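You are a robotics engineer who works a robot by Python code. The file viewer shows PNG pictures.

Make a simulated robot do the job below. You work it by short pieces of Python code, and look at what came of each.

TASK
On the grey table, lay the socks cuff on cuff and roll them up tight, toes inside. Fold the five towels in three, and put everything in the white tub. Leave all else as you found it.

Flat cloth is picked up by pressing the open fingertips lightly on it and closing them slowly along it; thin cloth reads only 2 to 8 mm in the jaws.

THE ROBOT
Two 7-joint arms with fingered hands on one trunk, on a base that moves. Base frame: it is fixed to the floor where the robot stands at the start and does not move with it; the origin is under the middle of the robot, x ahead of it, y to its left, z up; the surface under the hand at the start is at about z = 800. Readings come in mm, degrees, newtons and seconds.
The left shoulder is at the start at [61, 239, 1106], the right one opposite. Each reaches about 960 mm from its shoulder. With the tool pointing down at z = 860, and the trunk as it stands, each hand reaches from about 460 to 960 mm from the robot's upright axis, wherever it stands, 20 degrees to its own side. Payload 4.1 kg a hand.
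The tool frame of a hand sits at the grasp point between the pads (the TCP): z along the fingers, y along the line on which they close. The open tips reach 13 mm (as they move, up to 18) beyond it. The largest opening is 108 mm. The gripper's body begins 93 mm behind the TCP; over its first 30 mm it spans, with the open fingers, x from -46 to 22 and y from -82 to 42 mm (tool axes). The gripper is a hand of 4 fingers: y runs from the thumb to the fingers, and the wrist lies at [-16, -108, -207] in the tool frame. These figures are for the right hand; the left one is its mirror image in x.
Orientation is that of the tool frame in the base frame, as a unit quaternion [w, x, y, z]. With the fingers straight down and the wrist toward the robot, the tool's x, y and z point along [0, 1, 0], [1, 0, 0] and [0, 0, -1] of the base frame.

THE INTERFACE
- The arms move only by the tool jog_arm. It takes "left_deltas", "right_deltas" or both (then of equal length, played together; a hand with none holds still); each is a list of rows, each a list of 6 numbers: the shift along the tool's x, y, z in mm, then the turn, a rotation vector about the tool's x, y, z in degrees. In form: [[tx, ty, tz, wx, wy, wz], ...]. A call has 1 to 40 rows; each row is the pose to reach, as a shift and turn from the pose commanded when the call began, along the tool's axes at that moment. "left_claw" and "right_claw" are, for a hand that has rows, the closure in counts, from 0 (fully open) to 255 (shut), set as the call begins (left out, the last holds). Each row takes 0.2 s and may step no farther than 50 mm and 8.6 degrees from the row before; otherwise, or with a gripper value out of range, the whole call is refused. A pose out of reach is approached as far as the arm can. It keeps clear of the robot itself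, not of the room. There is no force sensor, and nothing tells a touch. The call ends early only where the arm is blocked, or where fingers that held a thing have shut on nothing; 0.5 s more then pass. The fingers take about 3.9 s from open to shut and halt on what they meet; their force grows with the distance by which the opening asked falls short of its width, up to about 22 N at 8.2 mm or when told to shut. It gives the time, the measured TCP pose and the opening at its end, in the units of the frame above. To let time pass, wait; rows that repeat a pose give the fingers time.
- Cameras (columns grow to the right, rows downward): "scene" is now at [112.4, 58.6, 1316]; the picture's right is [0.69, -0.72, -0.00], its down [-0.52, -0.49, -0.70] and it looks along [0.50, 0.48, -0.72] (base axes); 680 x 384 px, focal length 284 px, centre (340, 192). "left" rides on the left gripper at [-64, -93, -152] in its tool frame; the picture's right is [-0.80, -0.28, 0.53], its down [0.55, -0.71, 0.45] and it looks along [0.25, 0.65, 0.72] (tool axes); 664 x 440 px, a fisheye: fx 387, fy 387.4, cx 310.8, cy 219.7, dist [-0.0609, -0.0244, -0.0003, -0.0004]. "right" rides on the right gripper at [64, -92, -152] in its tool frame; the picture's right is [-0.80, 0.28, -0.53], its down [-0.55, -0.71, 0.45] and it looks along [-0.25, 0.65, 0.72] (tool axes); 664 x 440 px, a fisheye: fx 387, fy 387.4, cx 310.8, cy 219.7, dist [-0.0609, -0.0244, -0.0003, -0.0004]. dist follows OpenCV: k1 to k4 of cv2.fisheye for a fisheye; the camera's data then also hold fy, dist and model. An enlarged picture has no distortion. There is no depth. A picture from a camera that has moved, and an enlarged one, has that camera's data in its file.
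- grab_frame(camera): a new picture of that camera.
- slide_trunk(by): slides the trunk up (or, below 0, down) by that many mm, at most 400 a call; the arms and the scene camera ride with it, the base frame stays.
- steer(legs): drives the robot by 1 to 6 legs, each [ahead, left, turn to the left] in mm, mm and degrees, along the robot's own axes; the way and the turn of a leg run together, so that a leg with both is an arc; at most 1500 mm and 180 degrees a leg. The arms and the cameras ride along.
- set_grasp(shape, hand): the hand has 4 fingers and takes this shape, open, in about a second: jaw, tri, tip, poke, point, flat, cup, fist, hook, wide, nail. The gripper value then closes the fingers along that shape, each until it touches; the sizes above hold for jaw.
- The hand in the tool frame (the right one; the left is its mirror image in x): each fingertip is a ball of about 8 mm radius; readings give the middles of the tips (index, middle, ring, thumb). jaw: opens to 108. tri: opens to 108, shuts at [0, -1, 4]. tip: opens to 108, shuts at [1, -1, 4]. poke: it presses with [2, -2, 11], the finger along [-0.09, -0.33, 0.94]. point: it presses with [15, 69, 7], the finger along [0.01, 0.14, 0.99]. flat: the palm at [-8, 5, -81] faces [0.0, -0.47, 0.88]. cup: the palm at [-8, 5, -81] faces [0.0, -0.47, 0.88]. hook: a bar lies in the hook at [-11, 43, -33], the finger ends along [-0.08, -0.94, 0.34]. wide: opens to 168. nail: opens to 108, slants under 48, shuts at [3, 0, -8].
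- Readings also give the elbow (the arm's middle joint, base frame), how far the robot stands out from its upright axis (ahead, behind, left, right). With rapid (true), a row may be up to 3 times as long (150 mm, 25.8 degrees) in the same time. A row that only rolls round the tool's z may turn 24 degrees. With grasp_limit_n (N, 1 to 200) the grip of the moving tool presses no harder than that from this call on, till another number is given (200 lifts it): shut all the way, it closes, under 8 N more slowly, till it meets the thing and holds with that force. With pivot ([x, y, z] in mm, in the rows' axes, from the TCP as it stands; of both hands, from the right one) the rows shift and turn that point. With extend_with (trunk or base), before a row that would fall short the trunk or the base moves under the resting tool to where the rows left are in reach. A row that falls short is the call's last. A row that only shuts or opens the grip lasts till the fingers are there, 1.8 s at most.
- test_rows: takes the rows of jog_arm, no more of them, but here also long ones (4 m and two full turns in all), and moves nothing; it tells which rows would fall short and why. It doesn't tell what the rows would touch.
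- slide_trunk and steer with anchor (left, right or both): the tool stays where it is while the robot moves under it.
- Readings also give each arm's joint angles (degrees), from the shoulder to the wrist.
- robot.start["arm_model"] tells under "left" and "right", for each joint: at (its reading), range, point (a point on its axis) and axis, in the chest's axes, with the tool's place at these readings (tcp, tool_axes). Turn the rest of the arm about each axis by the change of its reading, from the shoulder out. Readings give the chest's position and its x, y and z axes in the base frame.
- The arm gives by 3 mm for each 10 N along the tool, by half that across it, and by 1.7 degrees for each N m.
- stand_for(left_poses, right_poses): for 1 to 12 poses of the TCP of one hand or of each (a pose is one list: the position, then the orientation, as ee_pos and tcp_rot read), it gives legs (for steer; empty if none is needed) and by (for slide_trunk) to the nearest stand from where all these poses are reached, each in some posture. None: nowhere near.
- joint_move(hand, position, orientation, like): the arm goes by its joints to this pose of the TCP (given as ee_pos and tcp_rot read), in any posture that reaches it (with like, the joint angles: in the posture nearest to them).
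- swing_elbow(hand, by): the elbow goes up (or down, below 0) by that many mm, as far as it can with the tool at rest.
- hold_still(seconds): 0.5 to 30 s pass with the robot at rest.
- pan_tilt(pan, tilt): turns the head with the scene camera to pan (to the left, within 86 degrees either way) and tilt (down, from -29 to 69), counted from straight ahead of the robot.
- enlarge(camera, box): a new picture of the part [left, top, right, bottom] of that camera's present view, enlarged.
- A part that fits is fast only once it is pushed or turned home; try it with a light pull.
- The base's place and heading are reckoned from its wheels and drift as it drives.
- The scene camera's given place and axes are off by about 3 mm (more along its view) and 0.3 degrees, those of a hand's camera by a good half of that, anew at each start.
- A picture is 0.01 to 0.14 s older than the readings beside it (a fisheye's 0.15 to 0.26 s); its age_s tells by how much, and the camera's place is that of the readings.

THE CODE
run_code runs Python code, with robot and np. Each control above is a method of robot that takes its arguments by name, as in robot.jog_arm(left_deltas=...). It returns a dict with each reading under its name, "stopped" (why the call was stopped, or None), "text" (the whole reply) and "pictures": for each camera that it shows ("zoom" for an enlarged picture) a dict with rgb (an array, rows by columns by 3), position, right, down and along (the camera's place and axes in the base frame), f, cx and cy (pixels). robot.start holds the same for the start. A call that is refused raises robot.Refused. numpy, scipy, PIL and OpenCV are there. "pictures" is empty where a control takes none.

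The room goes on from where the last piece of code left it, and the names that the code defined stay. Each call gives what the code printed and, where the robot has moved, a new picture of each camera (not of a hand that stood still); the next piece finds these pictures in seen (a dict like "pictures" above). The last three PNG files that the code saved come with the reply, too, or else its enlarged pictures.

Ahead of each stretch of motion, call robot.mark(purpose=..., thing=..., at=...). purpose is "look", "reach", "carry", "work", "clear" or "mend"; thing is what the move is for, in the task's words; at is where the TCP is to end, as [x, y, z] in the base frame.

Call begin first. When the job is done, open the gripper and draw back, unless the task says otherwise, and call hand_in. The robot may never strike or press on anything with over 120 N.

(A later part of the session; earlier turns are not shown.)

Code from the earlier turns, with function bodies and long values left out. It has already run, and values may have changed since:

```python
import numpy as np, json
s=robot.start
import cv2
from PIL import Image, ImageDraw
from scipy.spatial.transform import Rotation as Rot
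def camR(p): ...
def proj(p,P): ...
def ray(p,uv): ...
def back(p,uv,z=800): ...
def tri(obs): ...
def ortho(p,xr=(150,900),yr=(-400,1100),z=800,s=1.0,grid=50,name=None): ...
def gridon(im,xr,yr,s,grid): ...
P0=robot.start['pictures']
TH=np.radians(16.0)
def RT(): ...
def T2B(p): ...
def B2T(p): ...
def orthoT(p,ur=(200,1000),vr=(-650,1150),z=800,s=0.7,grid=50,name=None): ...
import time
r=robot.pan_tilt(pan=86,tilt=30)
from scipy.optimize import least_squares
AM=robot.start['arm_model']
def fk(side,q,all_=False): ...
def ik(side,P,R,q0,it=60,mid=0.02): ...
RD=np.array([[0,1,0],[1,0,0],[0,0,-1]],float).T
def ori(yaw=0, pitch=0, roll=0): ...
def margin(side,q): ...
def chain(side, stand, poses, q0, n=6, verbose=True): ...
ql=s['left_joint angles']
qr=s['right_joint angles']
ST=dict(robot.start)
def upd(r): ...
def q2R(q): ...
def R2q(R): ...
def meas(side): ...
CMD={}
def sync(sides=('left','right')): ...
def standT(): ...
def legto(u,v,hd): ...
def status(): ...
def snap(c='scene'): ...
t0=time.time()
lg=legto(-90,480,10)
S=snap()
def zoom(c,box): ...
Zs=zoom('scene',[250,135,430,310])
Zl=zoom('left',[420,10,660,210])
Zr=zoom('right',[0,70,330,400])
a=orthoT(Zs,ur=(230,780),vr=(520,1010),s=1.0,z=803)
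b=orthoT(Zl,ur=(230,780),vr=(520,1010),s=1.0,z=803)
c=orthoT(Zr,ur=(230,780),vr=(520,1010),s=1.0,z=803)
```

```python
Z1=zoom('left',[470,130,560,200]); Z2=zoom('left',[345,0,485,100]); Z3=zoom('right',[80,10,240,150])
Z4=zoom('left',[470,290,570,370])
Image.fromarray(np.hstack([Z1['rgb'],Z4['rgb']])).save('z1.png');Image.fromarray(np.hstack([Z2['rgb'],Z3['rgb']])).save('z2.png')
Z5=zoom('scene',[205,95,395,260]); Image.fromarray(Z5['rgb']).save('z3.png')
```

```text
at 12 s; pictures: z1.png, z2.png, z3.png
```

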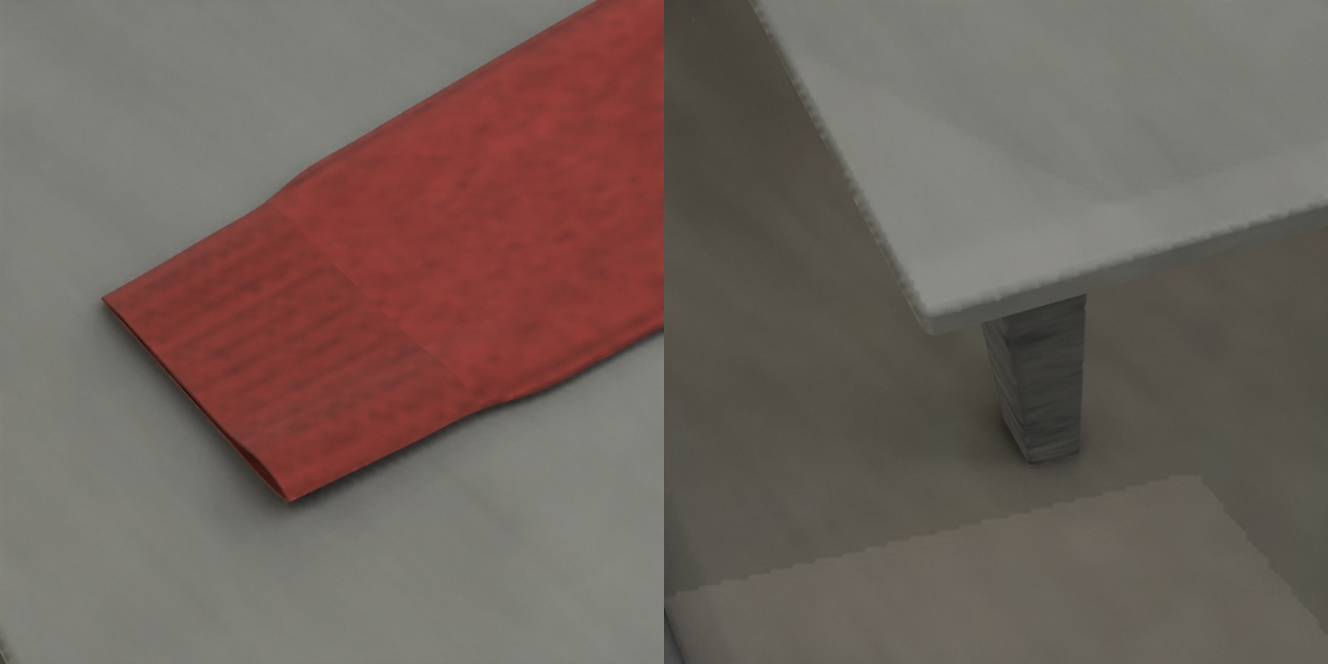

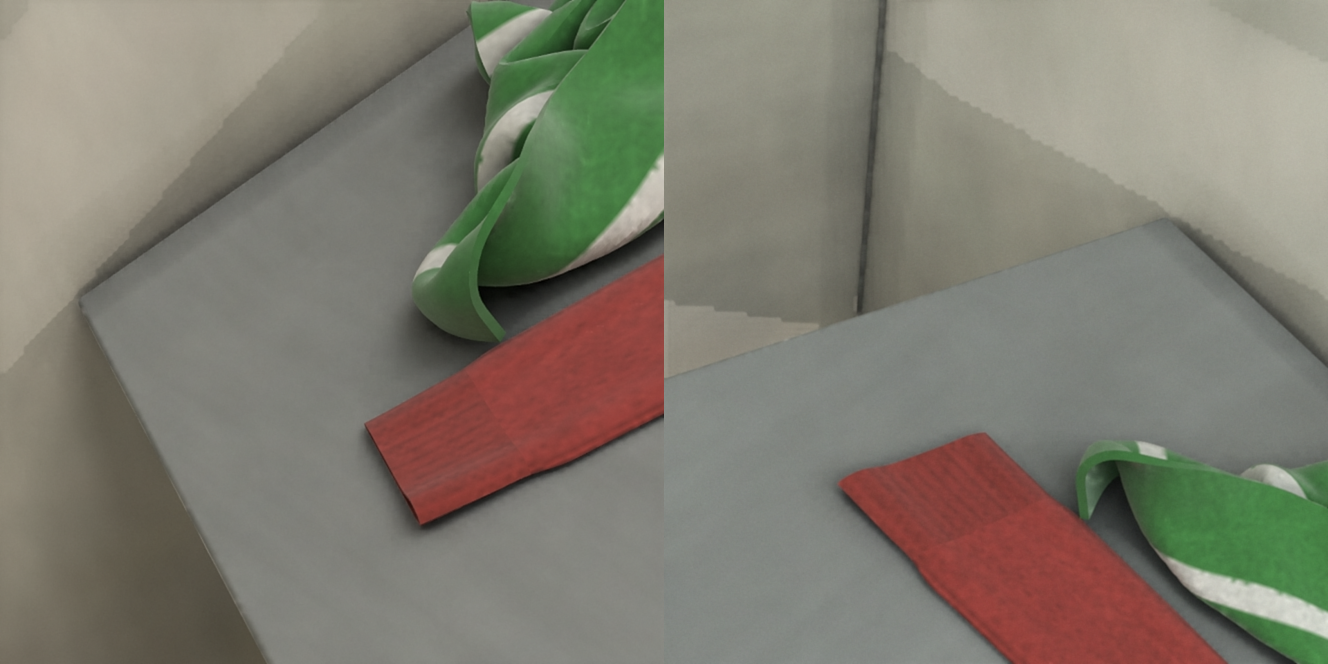

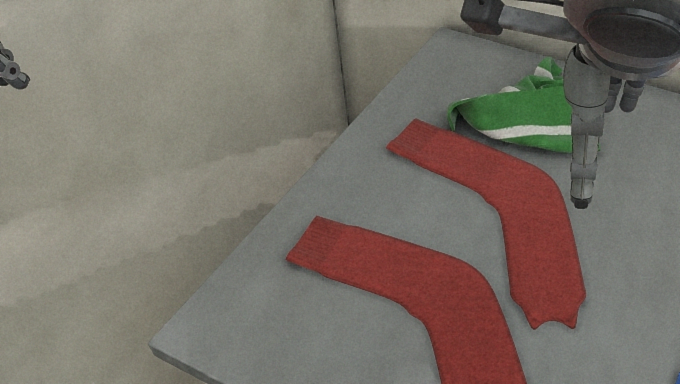

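```python
pts={'tab far':[(Z2,(80,297)),(Z3,(1166-664,217)),(Z5,(443,28))],
'A cuff far':[(Z2,(365,425)),(Z3,(987-664,433)),(Z5,(416,119))],
'A cuff near':[(Z2,(422,524)),(Z3,(839-664,485)),(Z5,(387,147))],
'B cuff far':[(Z1,(103,299)),(Zr,(143,207)),(Z5,(316,216))],
'B cuff near':[(Z1,(290,501)),(Zr,(8,273)),(Z5,(287,258))],
'green tip':[(Z2,(503,341)),(Z3,(1086-664,519)),(Z5,(452,133))]}
for k,o in pts.items():
    X,e=tri(o[:2]); X3,e3=tri(o); print(k,B2T(X),np.round(e,1),B2T(X3),np.round(e3,1),'scene px err',proj(o[2][0],X)-o[2][1])
X,e=tri([(Z4,(925-664,318)),(Z5,(149,344))]); print('tab near',B2T(X),e)
X,e=tri([(Zr,(443,491)),(Z5,(534,329))]); print('toe',B2T(X),e)
for uv in [(443,491),(498,494),(470,476),(432,435),(531,445)]: print(B2T(back(Zr,uv,804)))
```

```text
tab far [936.6 983.9 805.4] [0.6 0.6] [945.5 983.6 802.4] [1.1 5.  5.9] scene px err [-5.5  2.6]
A cuff far [701.  902.9 804.2] [0.2 0.2] [703.2 902.5 805.1] [2.1 2.2 4.2] scene px err [-2.4  3.7]
A cuff near [620.9 907.6 806.9] [0.2 0.2] [623.3 906.8 808.8] [2.9 3.3 6.1] scene px err [-3.6  5.6]
B cuff far [471.7 922.8 802.9] [0.2 0.2] [472.4 922.4 805.5] [2.1 1.9 3.7] scene px err [-1.1  4.4]
B cuff near [392.2 914.2 806.2] [0.4 0.4] [394.1 913.1 809.4] [3.8 1.9 5.5] scene px err [-3.9  6.2]
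green tip [700.  840.6 805.4] [0.5 0.5] [700.9 840.5 806.1] [1.6 0.8 2.3] scene px err [-1.   2.2]
tab near [231.8 983.  799.8] [3.4772273323057745, 3.477227332305779]
toe [438.7 611.8 815.1] [2.155770089598632, 2.155770089598747]
[439.9 612.6 804. ]
[462.3 574.4 804. ]
[460.3 602.5 804. ]
[467.5 648.4 804. ]
[511.2 574.7 804. ]
at 12 s; pictures: none, as the robot has not moved
```

```python
CAL=[]
for k in ['A cuff far','A cuff near','B cuff far','B cuff near','green tip']:
    o=pts[k]; CAL.append((o[2][0],tri(o[:2])[0],np.array(o[2][1],float)))
CAL.append((Z5,back(Z2,(80,297),800),np.array([443,28.])))
CAL.append((Z5,back(Z4,(925-664,318),800),np.array([149,344.])))
CAL.append((Zs,back(Zr,(443,491),805),np.array([435,221.])))
CAL.append((Zs,back(Zr,(498,494),805),np.array([474,221.])))
CAL.append((P0['scene'],back(P0['left'],(460,121),804),np.array([379,171.])))
CAL.append((P0['scene'],back(P0['left'],(485,90),804),np.array([396.5,177.])))
CAL.append((P0['scene'],back(P0['right'],(224,215),804),np.array([504,213.])))
def corr(p,x):
    q=dict(p); R=camR(p); R2=Rot.from_rotvec(np.radians(x[:3])).as_matrix()@R
    q['right'],q['down'],q['along']=R2; q['position']=np.asarray(p['position'])+x[3:]@R; return q
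def res(x):
    e=[(proj(corr(p,x),X)-uv)/p['f']*np.linalg.norm(X-p['position'])/1.5 for p,X,uv in CAL]
    return np.r_[np.concatenate(e),x[:3]/0.3,x[3:]/3]
XC=least_squares(res,np.zeros(6)).x; print(np.round(XC,2).tolist(), (res(XC)[:-6]*1.5).reshape(-1,2))
def snap(c='scene'):
    p=robot.grab_frame(camera=c)['pictures'][c]; return corr(p,XC) if c=='scene' else p
def zoom(c,box):
    p=robot.enlarge(camera=c,box=[int(b) for b in box])['pictures']['zoom']; return corr(p,XC) if c=='scene' else p

from scipy.spatial.transform import Slerp
def TP(p,yaw=0,pitch=0,roll=0): return (T2B(p),RT()@ori(yaw,pitch,roll))
def interp(a,b,t):
    rv=Rot.from_matrix(b[1]@a[1].T).as_rotvec()
    return (a[0]+(b[0]-a[0])*t,Rot.from_rotvec(rv*t).as_matrix()@a[1])
def dist(a,b): return np.linalg.norm(a[0]-b[0]),np.degrees(np.linalg.norm(Rot.from_matrix(b[1]@a[1].T).as_rotvec()))
def rowsof(c,poses):
    return [[float(x) for x in np.r_[c[1].T@(p-c[0]),np.degrees(Rot.from_matrix(c[1].T@R).as_rotvec())]] for p,R in poses]
def path(L=None,R=None,step=35,ang=7):
    # L,R: lists of waypoints of equal length; step may be a list per segment
    W={sd:[CMD[sd]]+list(w) for sd,w in(('left',L),('right',R)) if w is not None}
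    n=len(next(iter(W.values())))-1; out={sd:[] for sd in W}
    for i in range(n):
        st=step[i] if isinstance(step,(list,tuple)) else step
        k=max(1,max(int(np.ceil(max(dist(w[i],w[i+1])[0]/st,dist(w[i],w[i+1])[1]/ang)-1e-6)) for w in W.values()))
        for sd,w in W.items(): out[sd]+=[interp(w[i],w[i+1],(j+1)/k) for j in range(k)]
    return out
def play(out,lc=None,rc=None,**kw):
    n=len(next(iter(out.values())))
    for a in range(0,n,40):
        args=dict(kw)
        for sd,c in(('left',lc),('right',rc)):
            if sd in out:
                args[sd+'_deltas']=rowsof(CMD[sd],out[sd][a:a+40])
                if c is not None and a==0: args[sd+'_claw']=int(c)
        r=upd(robot.jog_arm(**args))
        if r.get('stopped'):
            print(r['text'][:600]); sync(tuple(out)); return False
        for sd in out: CMD[sd]=out[sd][a:a+40][-1]
    return True
def go(L=None,R=None,step=35,ang=7,lc=None,rc=None,**kw): return play(path(L,R,step,ang),lc,rc,**kw)
def test(L=None,R=None):
    a={}
    if L is not None: a['left_deltas']=rowsof(CMD['left'],L)
    if R is not None: a['right_deltas']=rowsof(CMD['right'],R)
    r=robot.test_rows(**a); print(r['text'][:900]); return r
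def mark(purpose,thing,pT): robot.mark(purpose=purpose,thing=thing,at=[float(x) for x in T2B(pT)])
def tips(sd):
    P,R=meas(sd); return B2T(P+np.array(ST[sd+'_fingertips'])@R.T)
test(L=[TP((560,900,950)),TP((625,880,830)),TP((625,880,812)),TP((600,885,980)),TP((396,886,815))],R=[TP((470,605,950),30),TP((470,605,830),30),TP((470,605,812),30),TP((470,605,980),30),TP((290,595,815),40)]);
```

```text
[0.04, 0.23, -0.12, -0.1, 4.86, -0.81] [[ 0.1  0. ]
 [-1.4  2.6]
 [ 2.3  0.5]
 [-1.1  2.3]
 [ 2.1 -2.4]
 [-0.6 -1.7]
 [-1.6 -0.2]
 [-0.5  0.7]
 [-2.8 -1.3]
 [ 1.   1. ]
 [ 5.5  0.3]
 [-2.5 -0.4]]
every row is in reach
left fingertips at the last pose, as now bent (base frame): [[197.0, 968.0, 812.0], [193.0, 987.0, 812.0], [188.0, 1004.0, 816.0], [75.0, 950.0, 814.0]]
right fingertips at the last pose, as now bent (base frame): [[141.0, 706.0, 812.0], [157.0, 697.0, 812.0], [172.0, 686.0, 816.0], [86.0, 596.0, 813.0]]
at 12 s; pictures: scene
```

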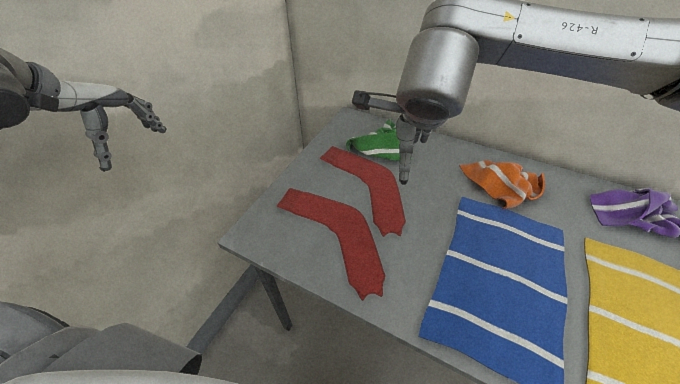

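```python
mark('reach','far sock',(655,878,860))
go(L=[TP((520,910,960),0),TP((655,878,860),-4)],R=[TP((485,610,950),22),TP((492,617,860),28)],step=40,lc=165,rc=165)
status(); print(ST['left_fingertips'],ST['right_fingertips']); print(tips('left'),tips('right'))
```

```text
t 16.1 stand [-92.8 476.1   9.4] chest z 1224.6 out [870.0, 290.0, 510.0, 390.0]
left [654.7 877.6 860.5] yaw -4 pitch -0 open 39.1 cmd-err [-0.3 -0.4  0.5] q [ 47.  39. -41.  76.  44. -60.  23.] elb [ 206.  951. 1049.]
right [491.8 615.7 860.5] yaw 28 pitch -0 open 38.5 cmd-err [-0.2 -1.3  0.5] q [  76.   32.  -82.   96. -136.   64. -106.] elb [ 417.  234. 1177.]
[[-9.2, 26.9, 3.7], [9.7, 27.3, 4.6], [26.7, 27.0, -0.4], [1.9, -27.2, 3.3]] [[9.1, 27.3, 5.2], [-9.7, 26.8, 4.6], [-26.4, 28.0, 0.5], [-2.7, -27.5, 2.9]]
[[680.9 866.6 856.8]
 [682.6 885.4 855.9]
 [683.5 902.4 860.9]
 [627.7 881.4 857.2]] [[511.7 636.5 855.3]
 [520.  619.6 855.9]
 [528.9 605.4 860.1]
 [468.7 600.5 857.6]]
at 16 s; pictures: scene, right, left
```

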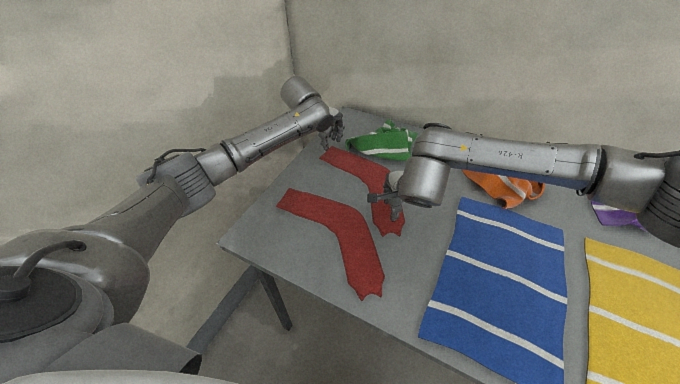

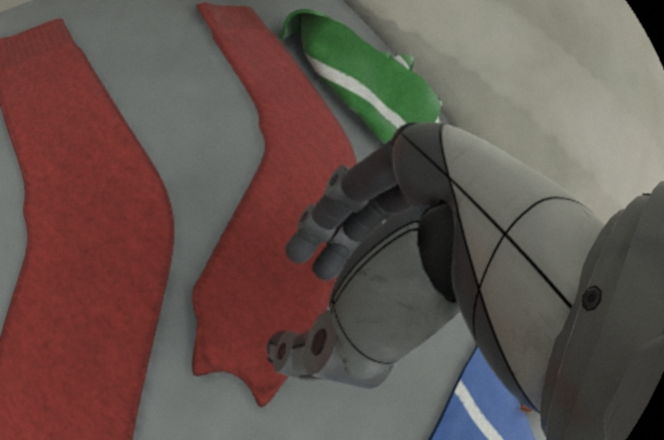

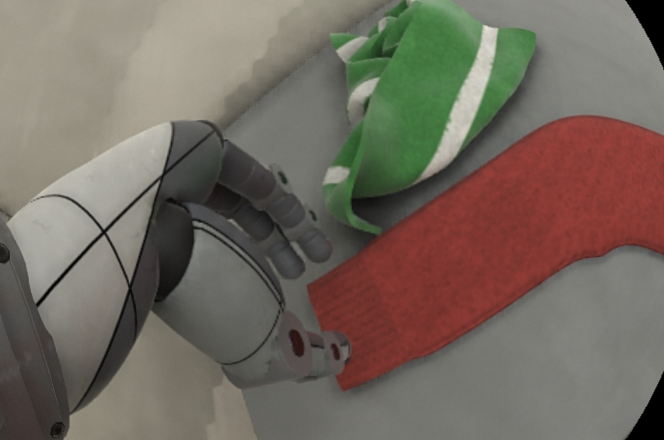

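```python
def drawpts(im,P,ur,vr,s,col=(0,255,0),rad=8):
    for p in np.atleast_2d(P): cv2.circle(im,(int(round((vr[1]-p[1])*s)),int(round((ur[1]-p[0])*s))),max(1,int(rad*s)),col,1,cv2.LINE_AA)
    return im
L_=snap('left'); R_=snap('right')
ur=(360,760); vr=(540,960)
a=drawpts(orthoT(L_,ur,vr,z=805,s=1.6),tips('left'),ur,vr,1.6); b=drawpts(orthoT(R_,ur,vr,z=805,s=1.6),tips('right'),ur,vr,1.6)
Image.fromarray(np.hstack([a,b])).save('o1.png')
Zt=zoom('right',[170,230,370,420]); Image.fromarray(Zt['rgb']).save('z1.png')
```

```text
at 16 s; pictures: o1.png, z1.png
```

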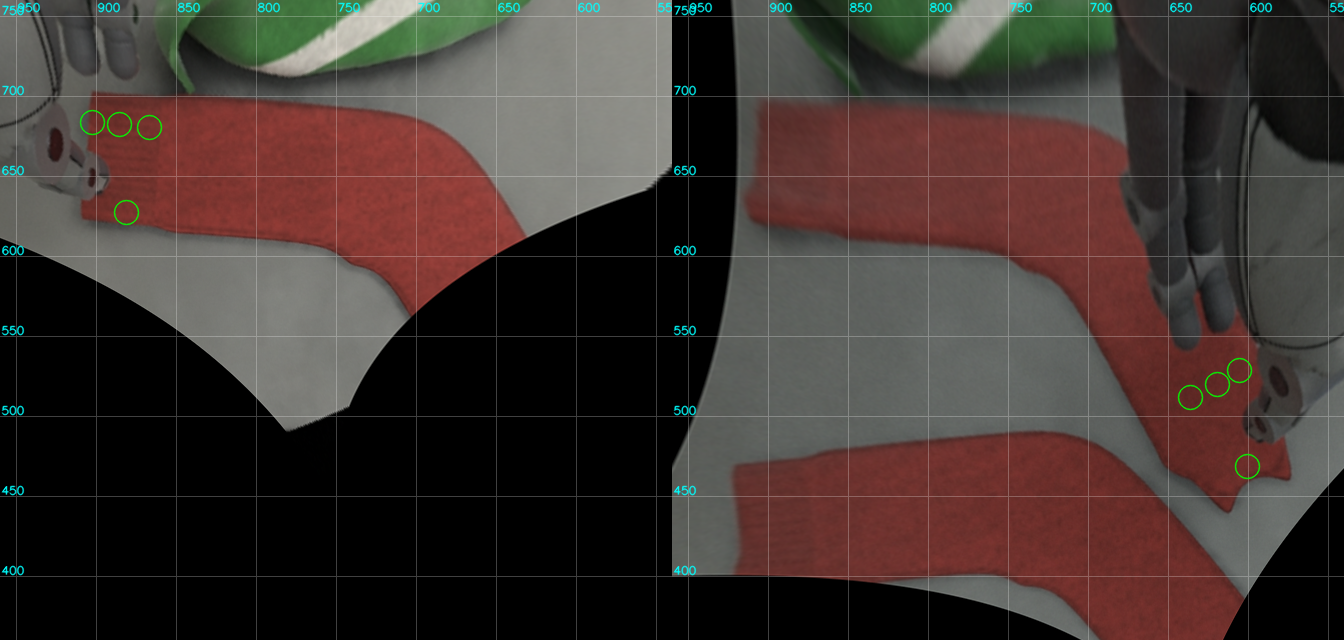

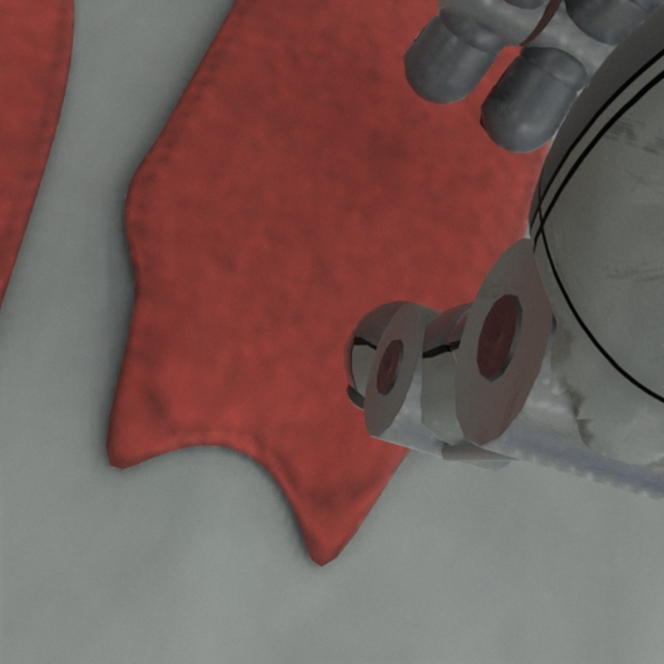

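```python
mark('reach','far sock',(660,875,813))
GL=(660,875); GR=(495,620)
go(L=[TP((*GL,825),-4,-1),TP((*GL,813),-4,-1)],R=[TP((*GR,825),28,-2),TP((*GR,813),28,-2)],step=[18,6])
status(); print(ST['left_fingertips'],ST['right_fingertips']); print(tips('left'),tips('right'))
```

```text
t 17.2 stand [-92.8 476.1   9.4] chest z 1225.1 out [880.0, 290.0, 480.0, 380.0]
left [659.8 874.5 814.6] yaw -4 pitch -1 open 39.1 cmd-err [-0.2 -0.5  1.6] q [ 47.  35. -42.  69.  43. -55.  21.] elb [ 212.  932. 1035.]
right [495.4 619.  815.5] yaw 28 pitch -2 open 38.5 cmd-err [ 0.4 -1.   2.5] q [  72.   29.  -83.   90. -137.   61. -109.] elb [ 411.  244. 1148.]
[[-9.2, 26.9, 3.7], [9.7, 27.3, 4.6], [26.7, 27.0, -0.4], [1.9, -27.2, 3.3]] [[8.8, 26.4, 3.9], [-9.7, 26.8, 4.6], [-26.4, 28.0, 0.5], [-2.7, -27.5, 2.9]]
[[685.9 863.5 810.4]
 [687.6 882.3 809.5]
 [688.6 899.3 814.5]
 [632.8 878.3 811.8]] [[514.5 639.1 810.7]
 [523.5 622.9 810. ]
 [532.5 608.7 814.1]
 [472.3 603.8 813.5]]
at 17 s; pictures: scene, right, left
```

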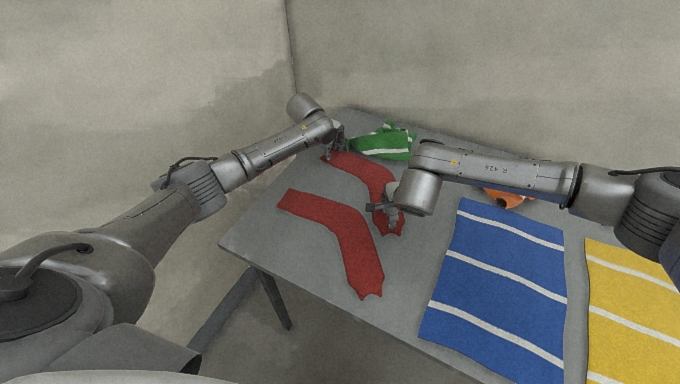

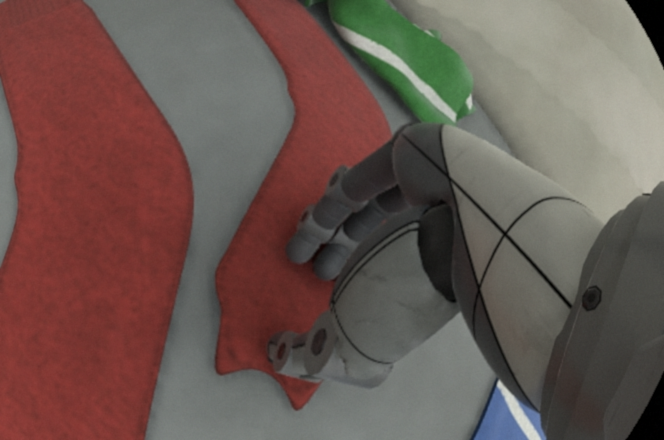

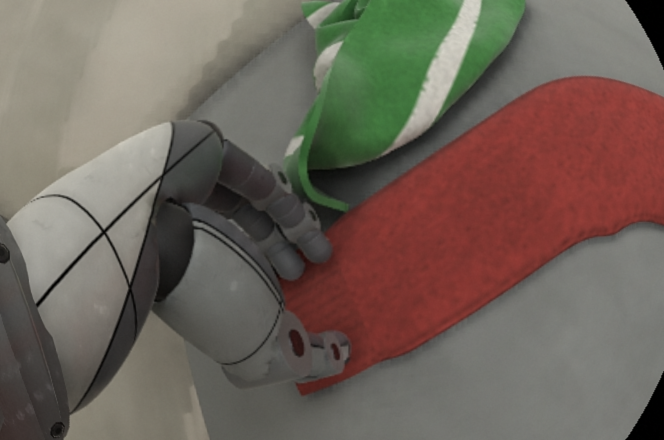

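```python
mark('reach','far sock',(660,875,812))
pl=TP((*GL,812.5),-4,1.5); pr=TP((*GR,812.5),28,2)
play({'left':[pl]*7,'right':[pr]*7},lc=255,rc=255)
status(); print(ST['left_fingertips'],ST['right_fingertips']); print(tips('left'),tips('right'))
```

```text
t 19.1 stand [-92.8 476.1   9.4] chest z 1225.1 out [860.0, 290.0, 490.0, 380.0]
left [659.8 874.2 814.6] yaw -4 pitch 2 open 1.6 cmd-err [-0.2 -0.8  2.1] q [ 45.  35. -42.  71.  41. -53.  22.] elb [ 204.  935. 1028.]
right [494.4 619.4 815.5] yaw 28 pitch 2 open 0.0 cmd-err [-0.6 -0.6  3. ] q [  72.   29.  -83.   93. -143.   62. -105.] elb [ 410.  238. 1143.]
[[-9.2, 3.3, 4.2], [9.5, 7.2, 3.3], [26.8, 2.6, 0.6], [-0.2, -13.0, 3.0]] [[8.9, 2.5, 3.7], [-10.4, 4.1, 4.8], [-26.8, 2.2, 1.6], [0.4, -12.2, 3.9]]
[[662.6 864.8 810.5]
 [667.7 883.2 811.5]
 [664.3 900.7 814. ]
 [646.9 874.9 811.3]] [[492.5 628.5 811.9]
 [503.  612.2 810.8]
 [508.9 596.8 813.9]
 [483.5 614.1 811.2]]
at 19 s; pictures: scene, right, left
```

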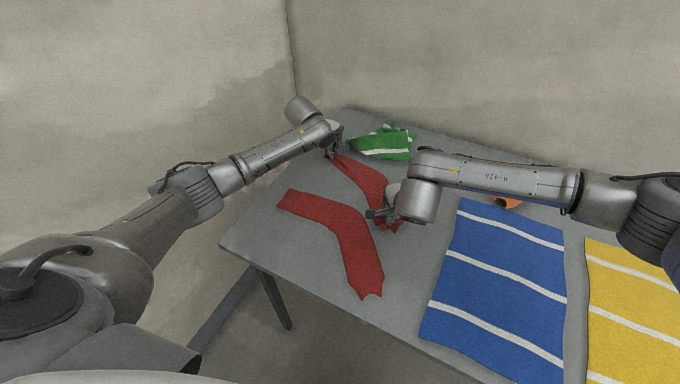

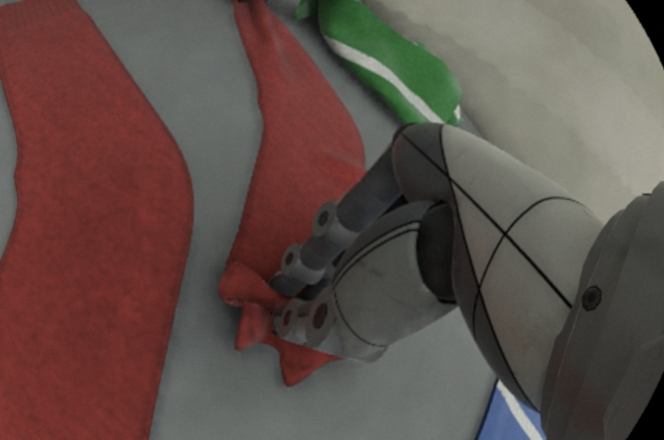

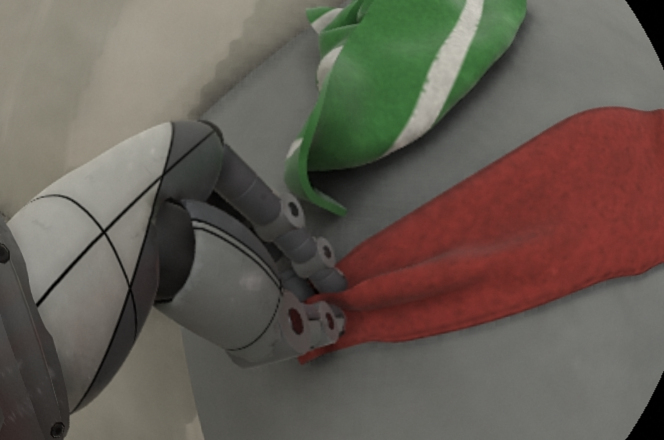

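```python
Zsc=corr(Zs,XC)
hA=[B2T(back(Zsc,uv,805))[:2] for uv in [(435,221),(474,221)]]; hB=[B2T(back(Zsc,uv,805))[:2] for uv in [(390,362),(432,353)]]
print(hA,hB)
A=np.array([(621,908),(701,903),hA[0],hA[1]]); B=np.array([(392,914),(472,923),hB[0],hB[1]])
ca,cb=A.mean(0),B.mean(0); H=(A-ca).T@(B-cb); an=np.arctan2(H[0,1]-H[1,0],H[0,0]+H[1,1]); R2=np.array([[np.cos(an),-np.sin(an)],[np.sin(an),np.cos(an)]])
AB=lambda p:(np.array(p)-ca)@R2.T+cb
print(np.degrees(an),AB(A)-B,AB(GL),AB(GR))
mark('carry','far sock',(*AB(GL),820))
go(L=[TP((655,874,850),-4,1.5),TP((610,875,960),-2,1.5)],R=[TP((492,621,850),28,2),TP((455,615,960),30,2)],step=[15,30])
status()
```

```text
[array([440.7, 612.6]), array([461.8, 571.7])] [array([264.2, 590.7]), array([292.1, 556.7])]
9.77408574225412 [[-0.  -0. ]
 [-0.3 -0.4]
 [ 0.2  1.5]
 [ 0.1 -1.2]] [436.  888.1] [316.7 608.8]
t 21.3 stand [-92.9 476.1   9.4] chest z 1224.6 out [800.0, 290.0, 550.0, 400.0]
left [609.3 875.  960.9] yaw -2 pitch 2 open 0.0 cmd-err [-0.7 -0.   0.9] q [ 46.  47. -36.  96.  45. -71.  32.] elb [ 178.  995. 1074.]
right [454.7 613.9 961. ] yaw 30 pitch 2 open 0.0 cmd-err [-0.3 -1.1  1. ] q [  83.   36.  -77.  108. -131.   72. -104.] elb [ 421.  220. 1236.]
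at 21 s; pictures: scene, right, left
```

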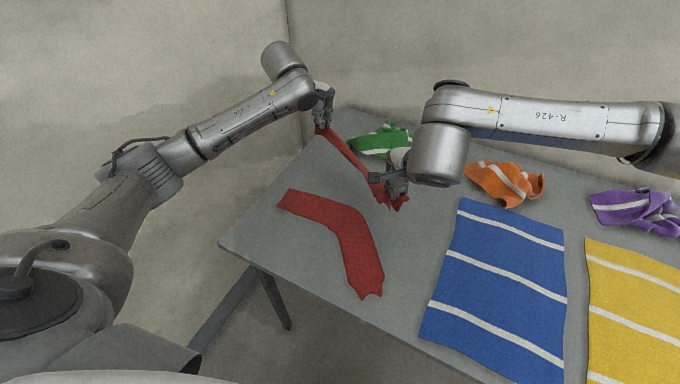

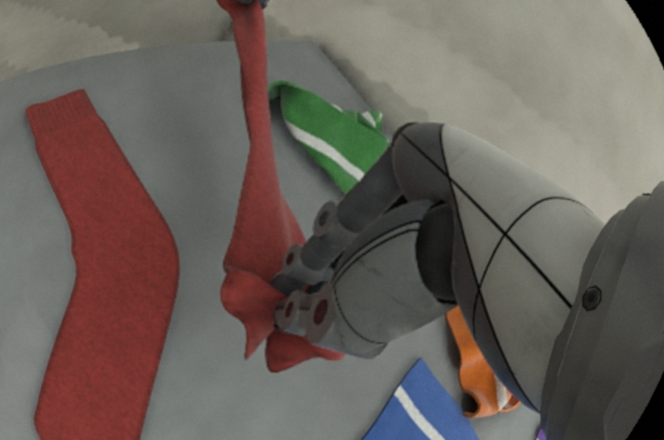

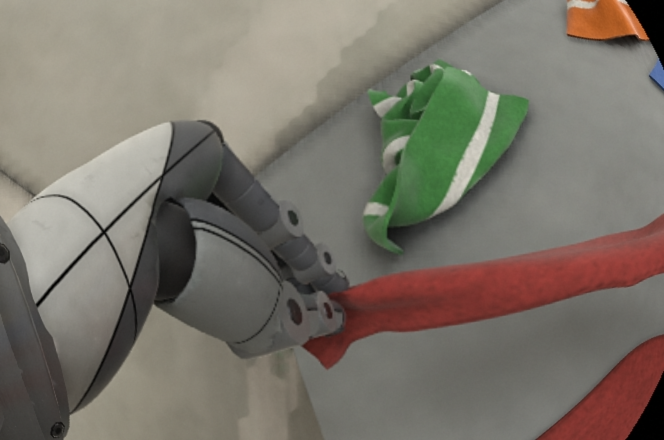

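```python
nrm=np.array([0.92,-0.39]); TL=AB(GL); TR=AB(GR)
seq=[(105,935),(85,905),(45,872),(12,842),(0,826)]
go(L=[TP((*(TL+nrm*o),z),6,1.5) for o,z in seq],R=[TP((*(TR+nrm*o),z),38,2) for o,z in seq],step=[30,18,18,18,12])
status()
S=zoom('scene',[250,135,430,310]); 
ur=(230,580); vr=(520,980)
a=orthoT(snap('left'),ur,vr,z=807,s=1.5); b=orthoT(snap('right'),ur,vr,z=807,s=1.5)
Image.fromarray(np.hstack([a,b])).save('o1.png'); Image.fromarray(S['rgb']).save('z1.png')
```

```text
t 25.4 stand [-92.8 476.1   9.4] chest z 1225.1 out [630.0, 290.0, 610.0, 380.0]
left [435.5 887.4 826.9] yaw 6 pitch 1 open 0.0 cmd-err [-0.6 -0.6  0.9] q [ 16.  53. -35. 118.  24. -67.  49.] elb [   8. 1029. 1000.]
right [316.5 607.6 826.3] yaw 38 pitch 2 open 0.0 cmd-err [-0.2 -1.2  0.3] q [  68.   27.  -86.  121. -153.   79.  -94.] elb [ 402.  246. 1117.]
at 25 s; pictures: scene, right, left, o1.png, z1.png
```

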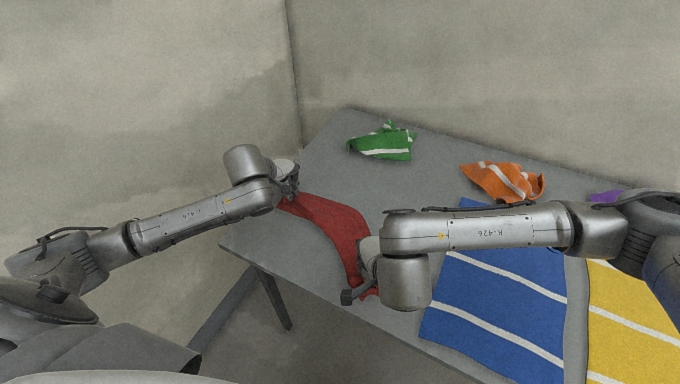

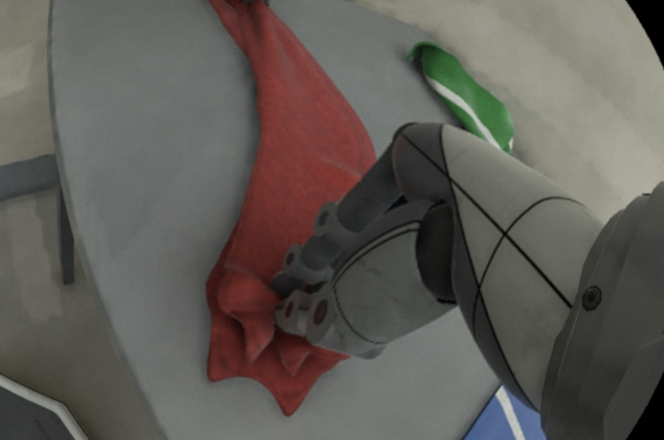

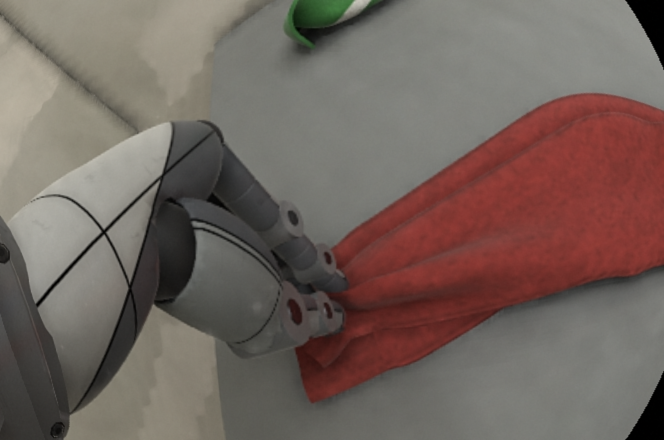

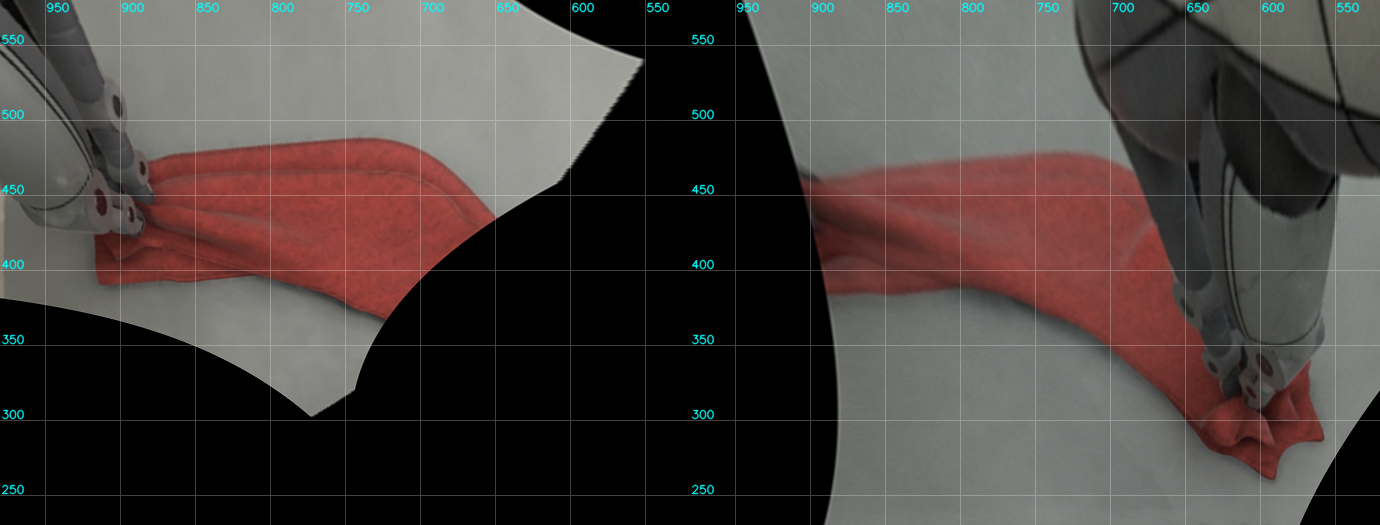

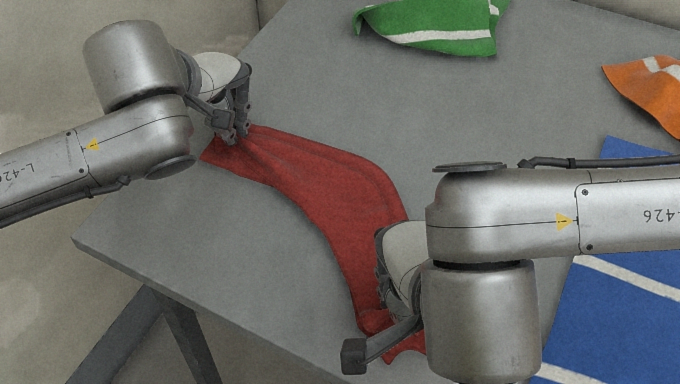

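```python
mark('carry','far sock',(*TL,817))
pl=TP((TL[0]+1,TL[1]+1,816.5),6,1.5); pr=TP((TR[0]+4,TR[1]+3,816.5),38,2)
go(L=[pl],R=[pr],step=6)
mark('clear','socks',(*TL,900))
play({'left':[pl]*7,'right':[pr]*7},lc=160,rc=160)
status()
go(L=[TP((TL[0],TL[1],850),6,1.5),TP((400,950,930),6,0)],R=[TP((TR[0]+4,TR[1]+3,850),38,2),TP((330,590,900),38,0)],step=[18,30])
S=zoom('scene',[250,135,430,310]); 
ur=(230,580); vr=(520,980)
a=orthoT(snap('left'),ur,vr,z=807,s=1.5); b=orthoT(snap('right'),ur,vr,z=807,s=1.5)
Image.fromarray(np.hstack([a,b])).save('o1.png'); Image.fromarray(S['rgb']).save('z1.png')
```

```text
t 28.8 stand [-92.9 476.1   9.4] chest z 1225.1 out [650.0, 290.0, 610.0, 380.0]
left [436.7 888.3 817.4] yaw 6 pitch 1 open 32.4 cmd-err [-0.4 -0.7  0.9] q [ 15.  52. -35. 117.  23. -66.  49.] elb [   7. 1026.  996.]
right [321.1 610.7 816.8] yaw 38 pitch 2 open 26.1 cmd-err [ 0.3 -1.1  0.3] q [  68.   27.  -87.  119. -154.   78.  -95.] elb [ 400.  246. 1112.]
at 30 s; pictures: scene, right, left, o1.png, z1.png
```

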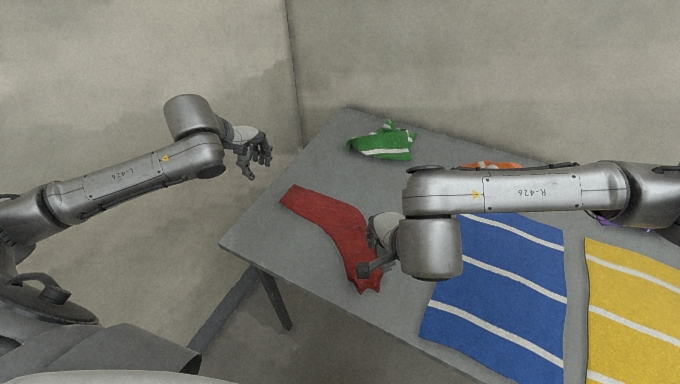

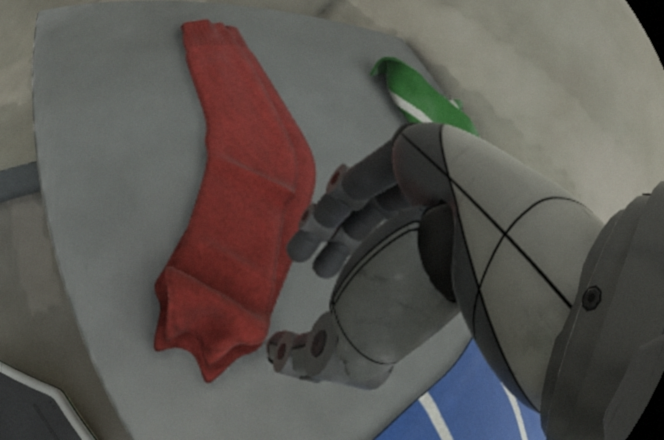

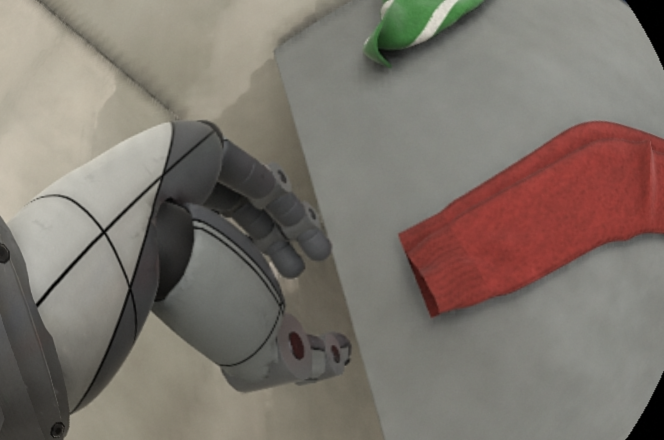

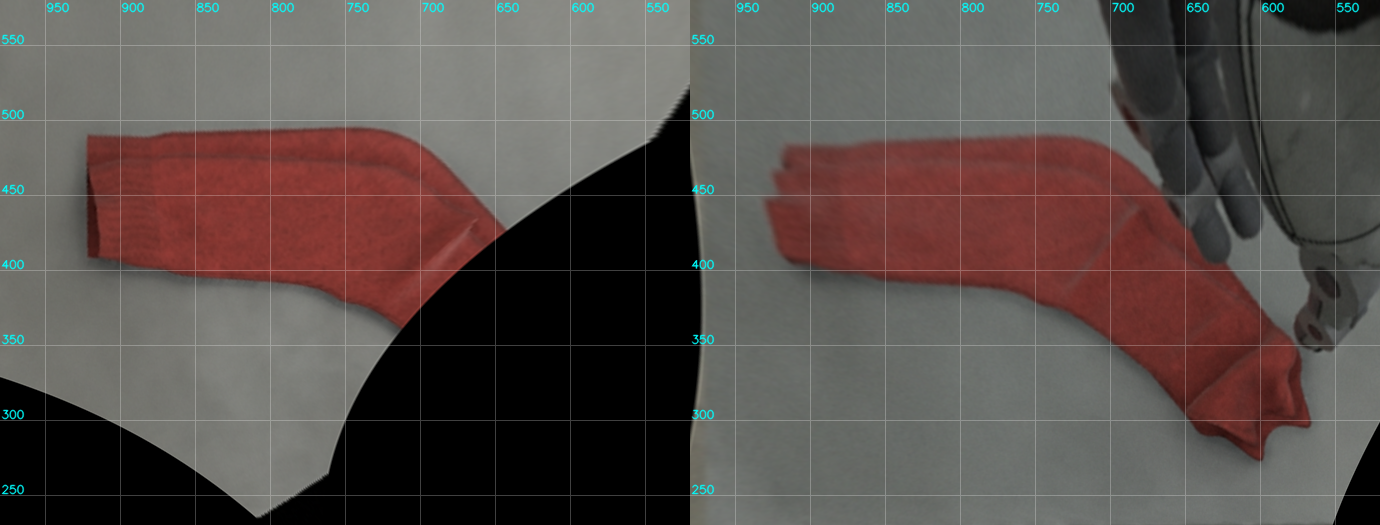

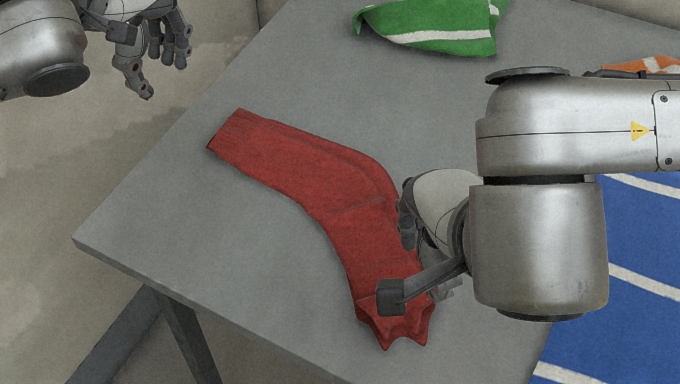

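```python
Za=zoom('right',[120,200,320,400]); Zb=zoom('left',[370,180,530,340])
Image.fromarray(np.hstack([Za['rgb'],Zb['rgb']])).save('z1.png')
Zc=zoom('scene',[330,240,400,305]); Image.fromarray(Zc['rgb']).save('z2.png')
status()
```

```text
t 30.4 stand [-92.9 476.1   9.4] chest z 1225.0 out [630.0, 290.0, 670.0, 400.0]
left [398.9 948.9 931.7] yaw 6 pitch 0 open 41.9 cmd-err [-1.1 -1.1  1.7] q [ 14.  68. -22. 128.  42. -70.  47.] elb [ -26. 1081. 1087.]
right [329.4 588.7 901. ] yaw 38 pitch 0 open 40.0 cmd-err [-0.6 -1.3  1. ] q [  76.   33.  -80.  125. -140.   80.  -97.] elb [ 416.  225. 1179.]
at 30 s; pictures: z1.png, z2.png
```

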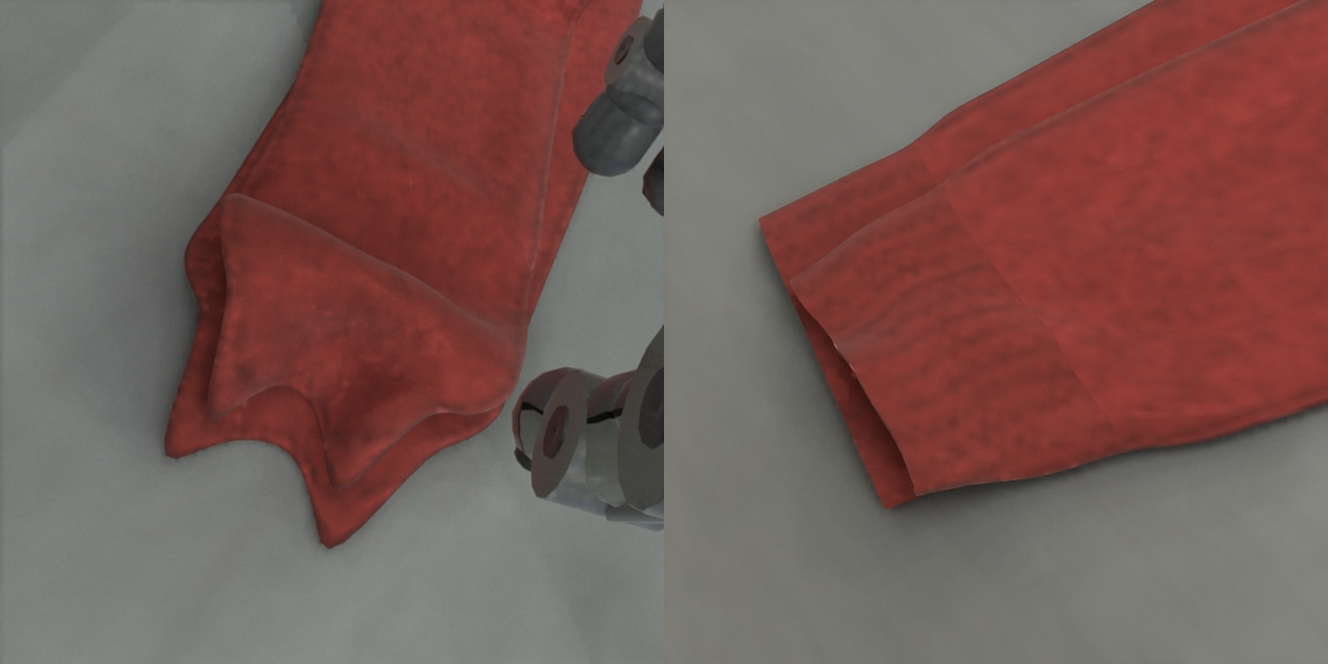

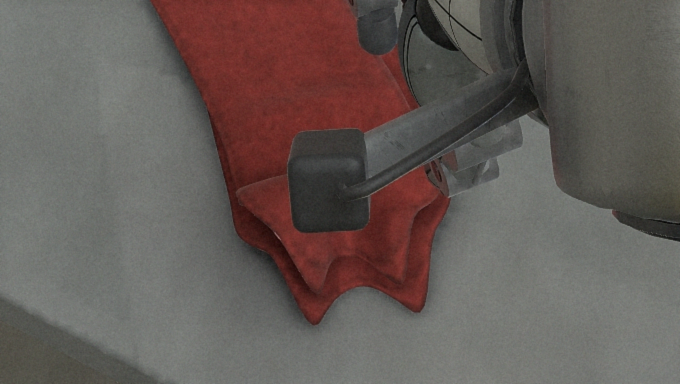

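```python
def D(yaw): a=np.radians(yaw); return np.array([np.cos(a),np.sin(a)])
def Nn(yaw): a=np.radians(yaw); return np.array([-np.sin(a),np.cos(a)])
YW=42; O=np.array([296,592.])+4*Nn(YW)
def FP(s_,z,pitch=0,yaw=None,lat=0):
    return TP((*(O+s_*D(YW)+lat*Nn(YW)),z),YW if yaw is None else yaw,pitch)
test(R=[FP(33,830,4),FP(33,814,4),FP(45,850,-20),FP(80,830,-55)])
mark('reach','toes of both socks',(*(O+33*D(YW)),814))
go(R=[FP(33,835,4),FP(33,814,4)],step=[22,7],rc=138)
status(); print(tips('right'))
Za=zoom('right',[170,220,390,440]); Image.fromarray(Za['rgb']).save('z1.png')
```

```text
every row is in reach
right fingertips at the last pose, as now bent (base frame): [[160.0, 734.0, 806.0], [175.0, 725.0, 805.0], [191.0, 719.0, 808.0], [152.0, 703.0, 852.0]]
t 32.2 stand [-92.8 476.1   9.4] chest z 1224.5 out [630.0, 290.0, 670.0, 380.0]
left [399.3 948.7 931.4] yaw 6 pitch 0 open 41.9 cmd-err [-0.7 -1.3  1.4] q [ 14.  68. -22. 128.  42. -70.  47.] elb [ -25. 1082. 1086.]
right [317.4 615.8 815.2] yaw 42 pitch 4 open 48.8 cmd-err [-0.4 -1.3  1.2] q [  68.   27.  -87.  120. -156.   76.  -97.] elb [ 400.  245. 1110.]
[[336.  643.4 813.3]
 [347.4 629.3 813.3]
 [359.6 617.6 816.7]
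 [295.4 591.3 809.8]]
at 32 s; pictures: scene, right, z1.png
```

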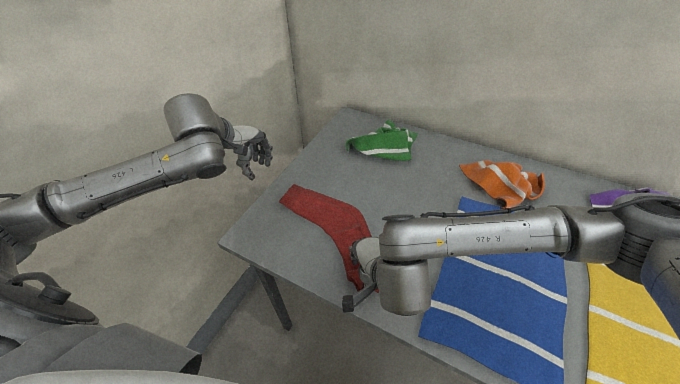

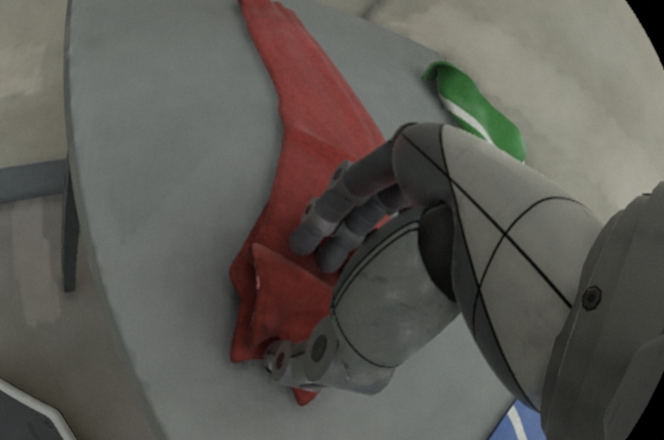

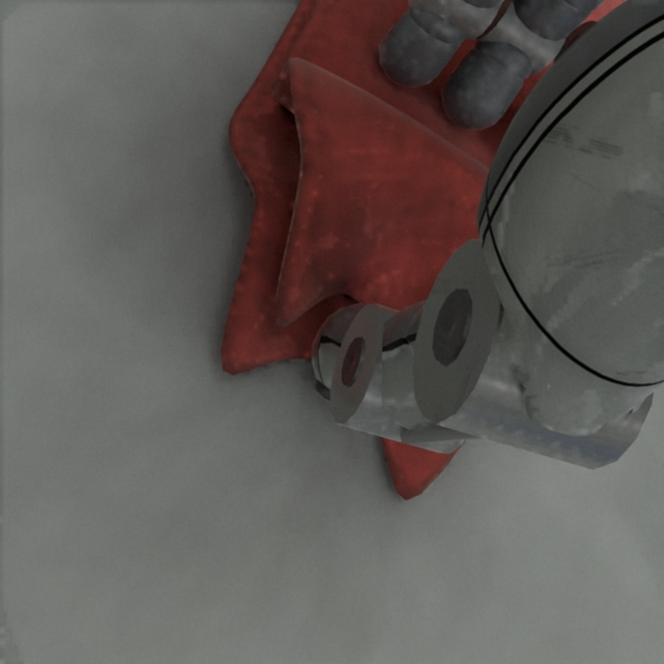

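```python
mark('work','toes of both socks',(*(O+33*D(YW)),813))
p=FP(33,813,3)
play({'right':[p]*9},rc=255)
status(); print(tips('right'),ST['right_fingertips'])
Za=zoom('right',[170,200,390,420]); Image.fromarray(Za['rgb']).save('z1.png')
Zc=zoom('scene',[310,220,420,315]); Image.fromarray(Zc['rgb']).save('z2.png')
```

```text
t 34.5 stand [-92.8 476.1   9.4] chest z 1224.5 out [630.0, 290.0, 670.0, 380.0]
left [399.2 948.9 931.2] yaw 6 pitch 0 open 41.9 cmd-err [-0.8 -1.1  1.2] q [ 14.  68. -22. 128.  42. -70.  47.] elb [ -25. 1082. 1086.]
right [318.5 616.6 815.9] yaw 42 pitch 3 open 1.9 cmd-err [ 0.6 -0.5  2.9] q [  68.   27.  -87.  119. -155.   75.  -97.] elb [ 401.  245. 1113.]
[[316.8 627.5 811.8]
 [330.3 613.2 811.4]
 [337.6 598.4 815.1]
 [307.  606.7 810.8]] [[9.2, 5.8, 4.4], [-10.4, 6.3, 4.9], [-26.3, 2.0, 0.9], [0.3, -15.4, 4.2]]
at 35 s; pictures: scene, right, z1.png, z2.png
```

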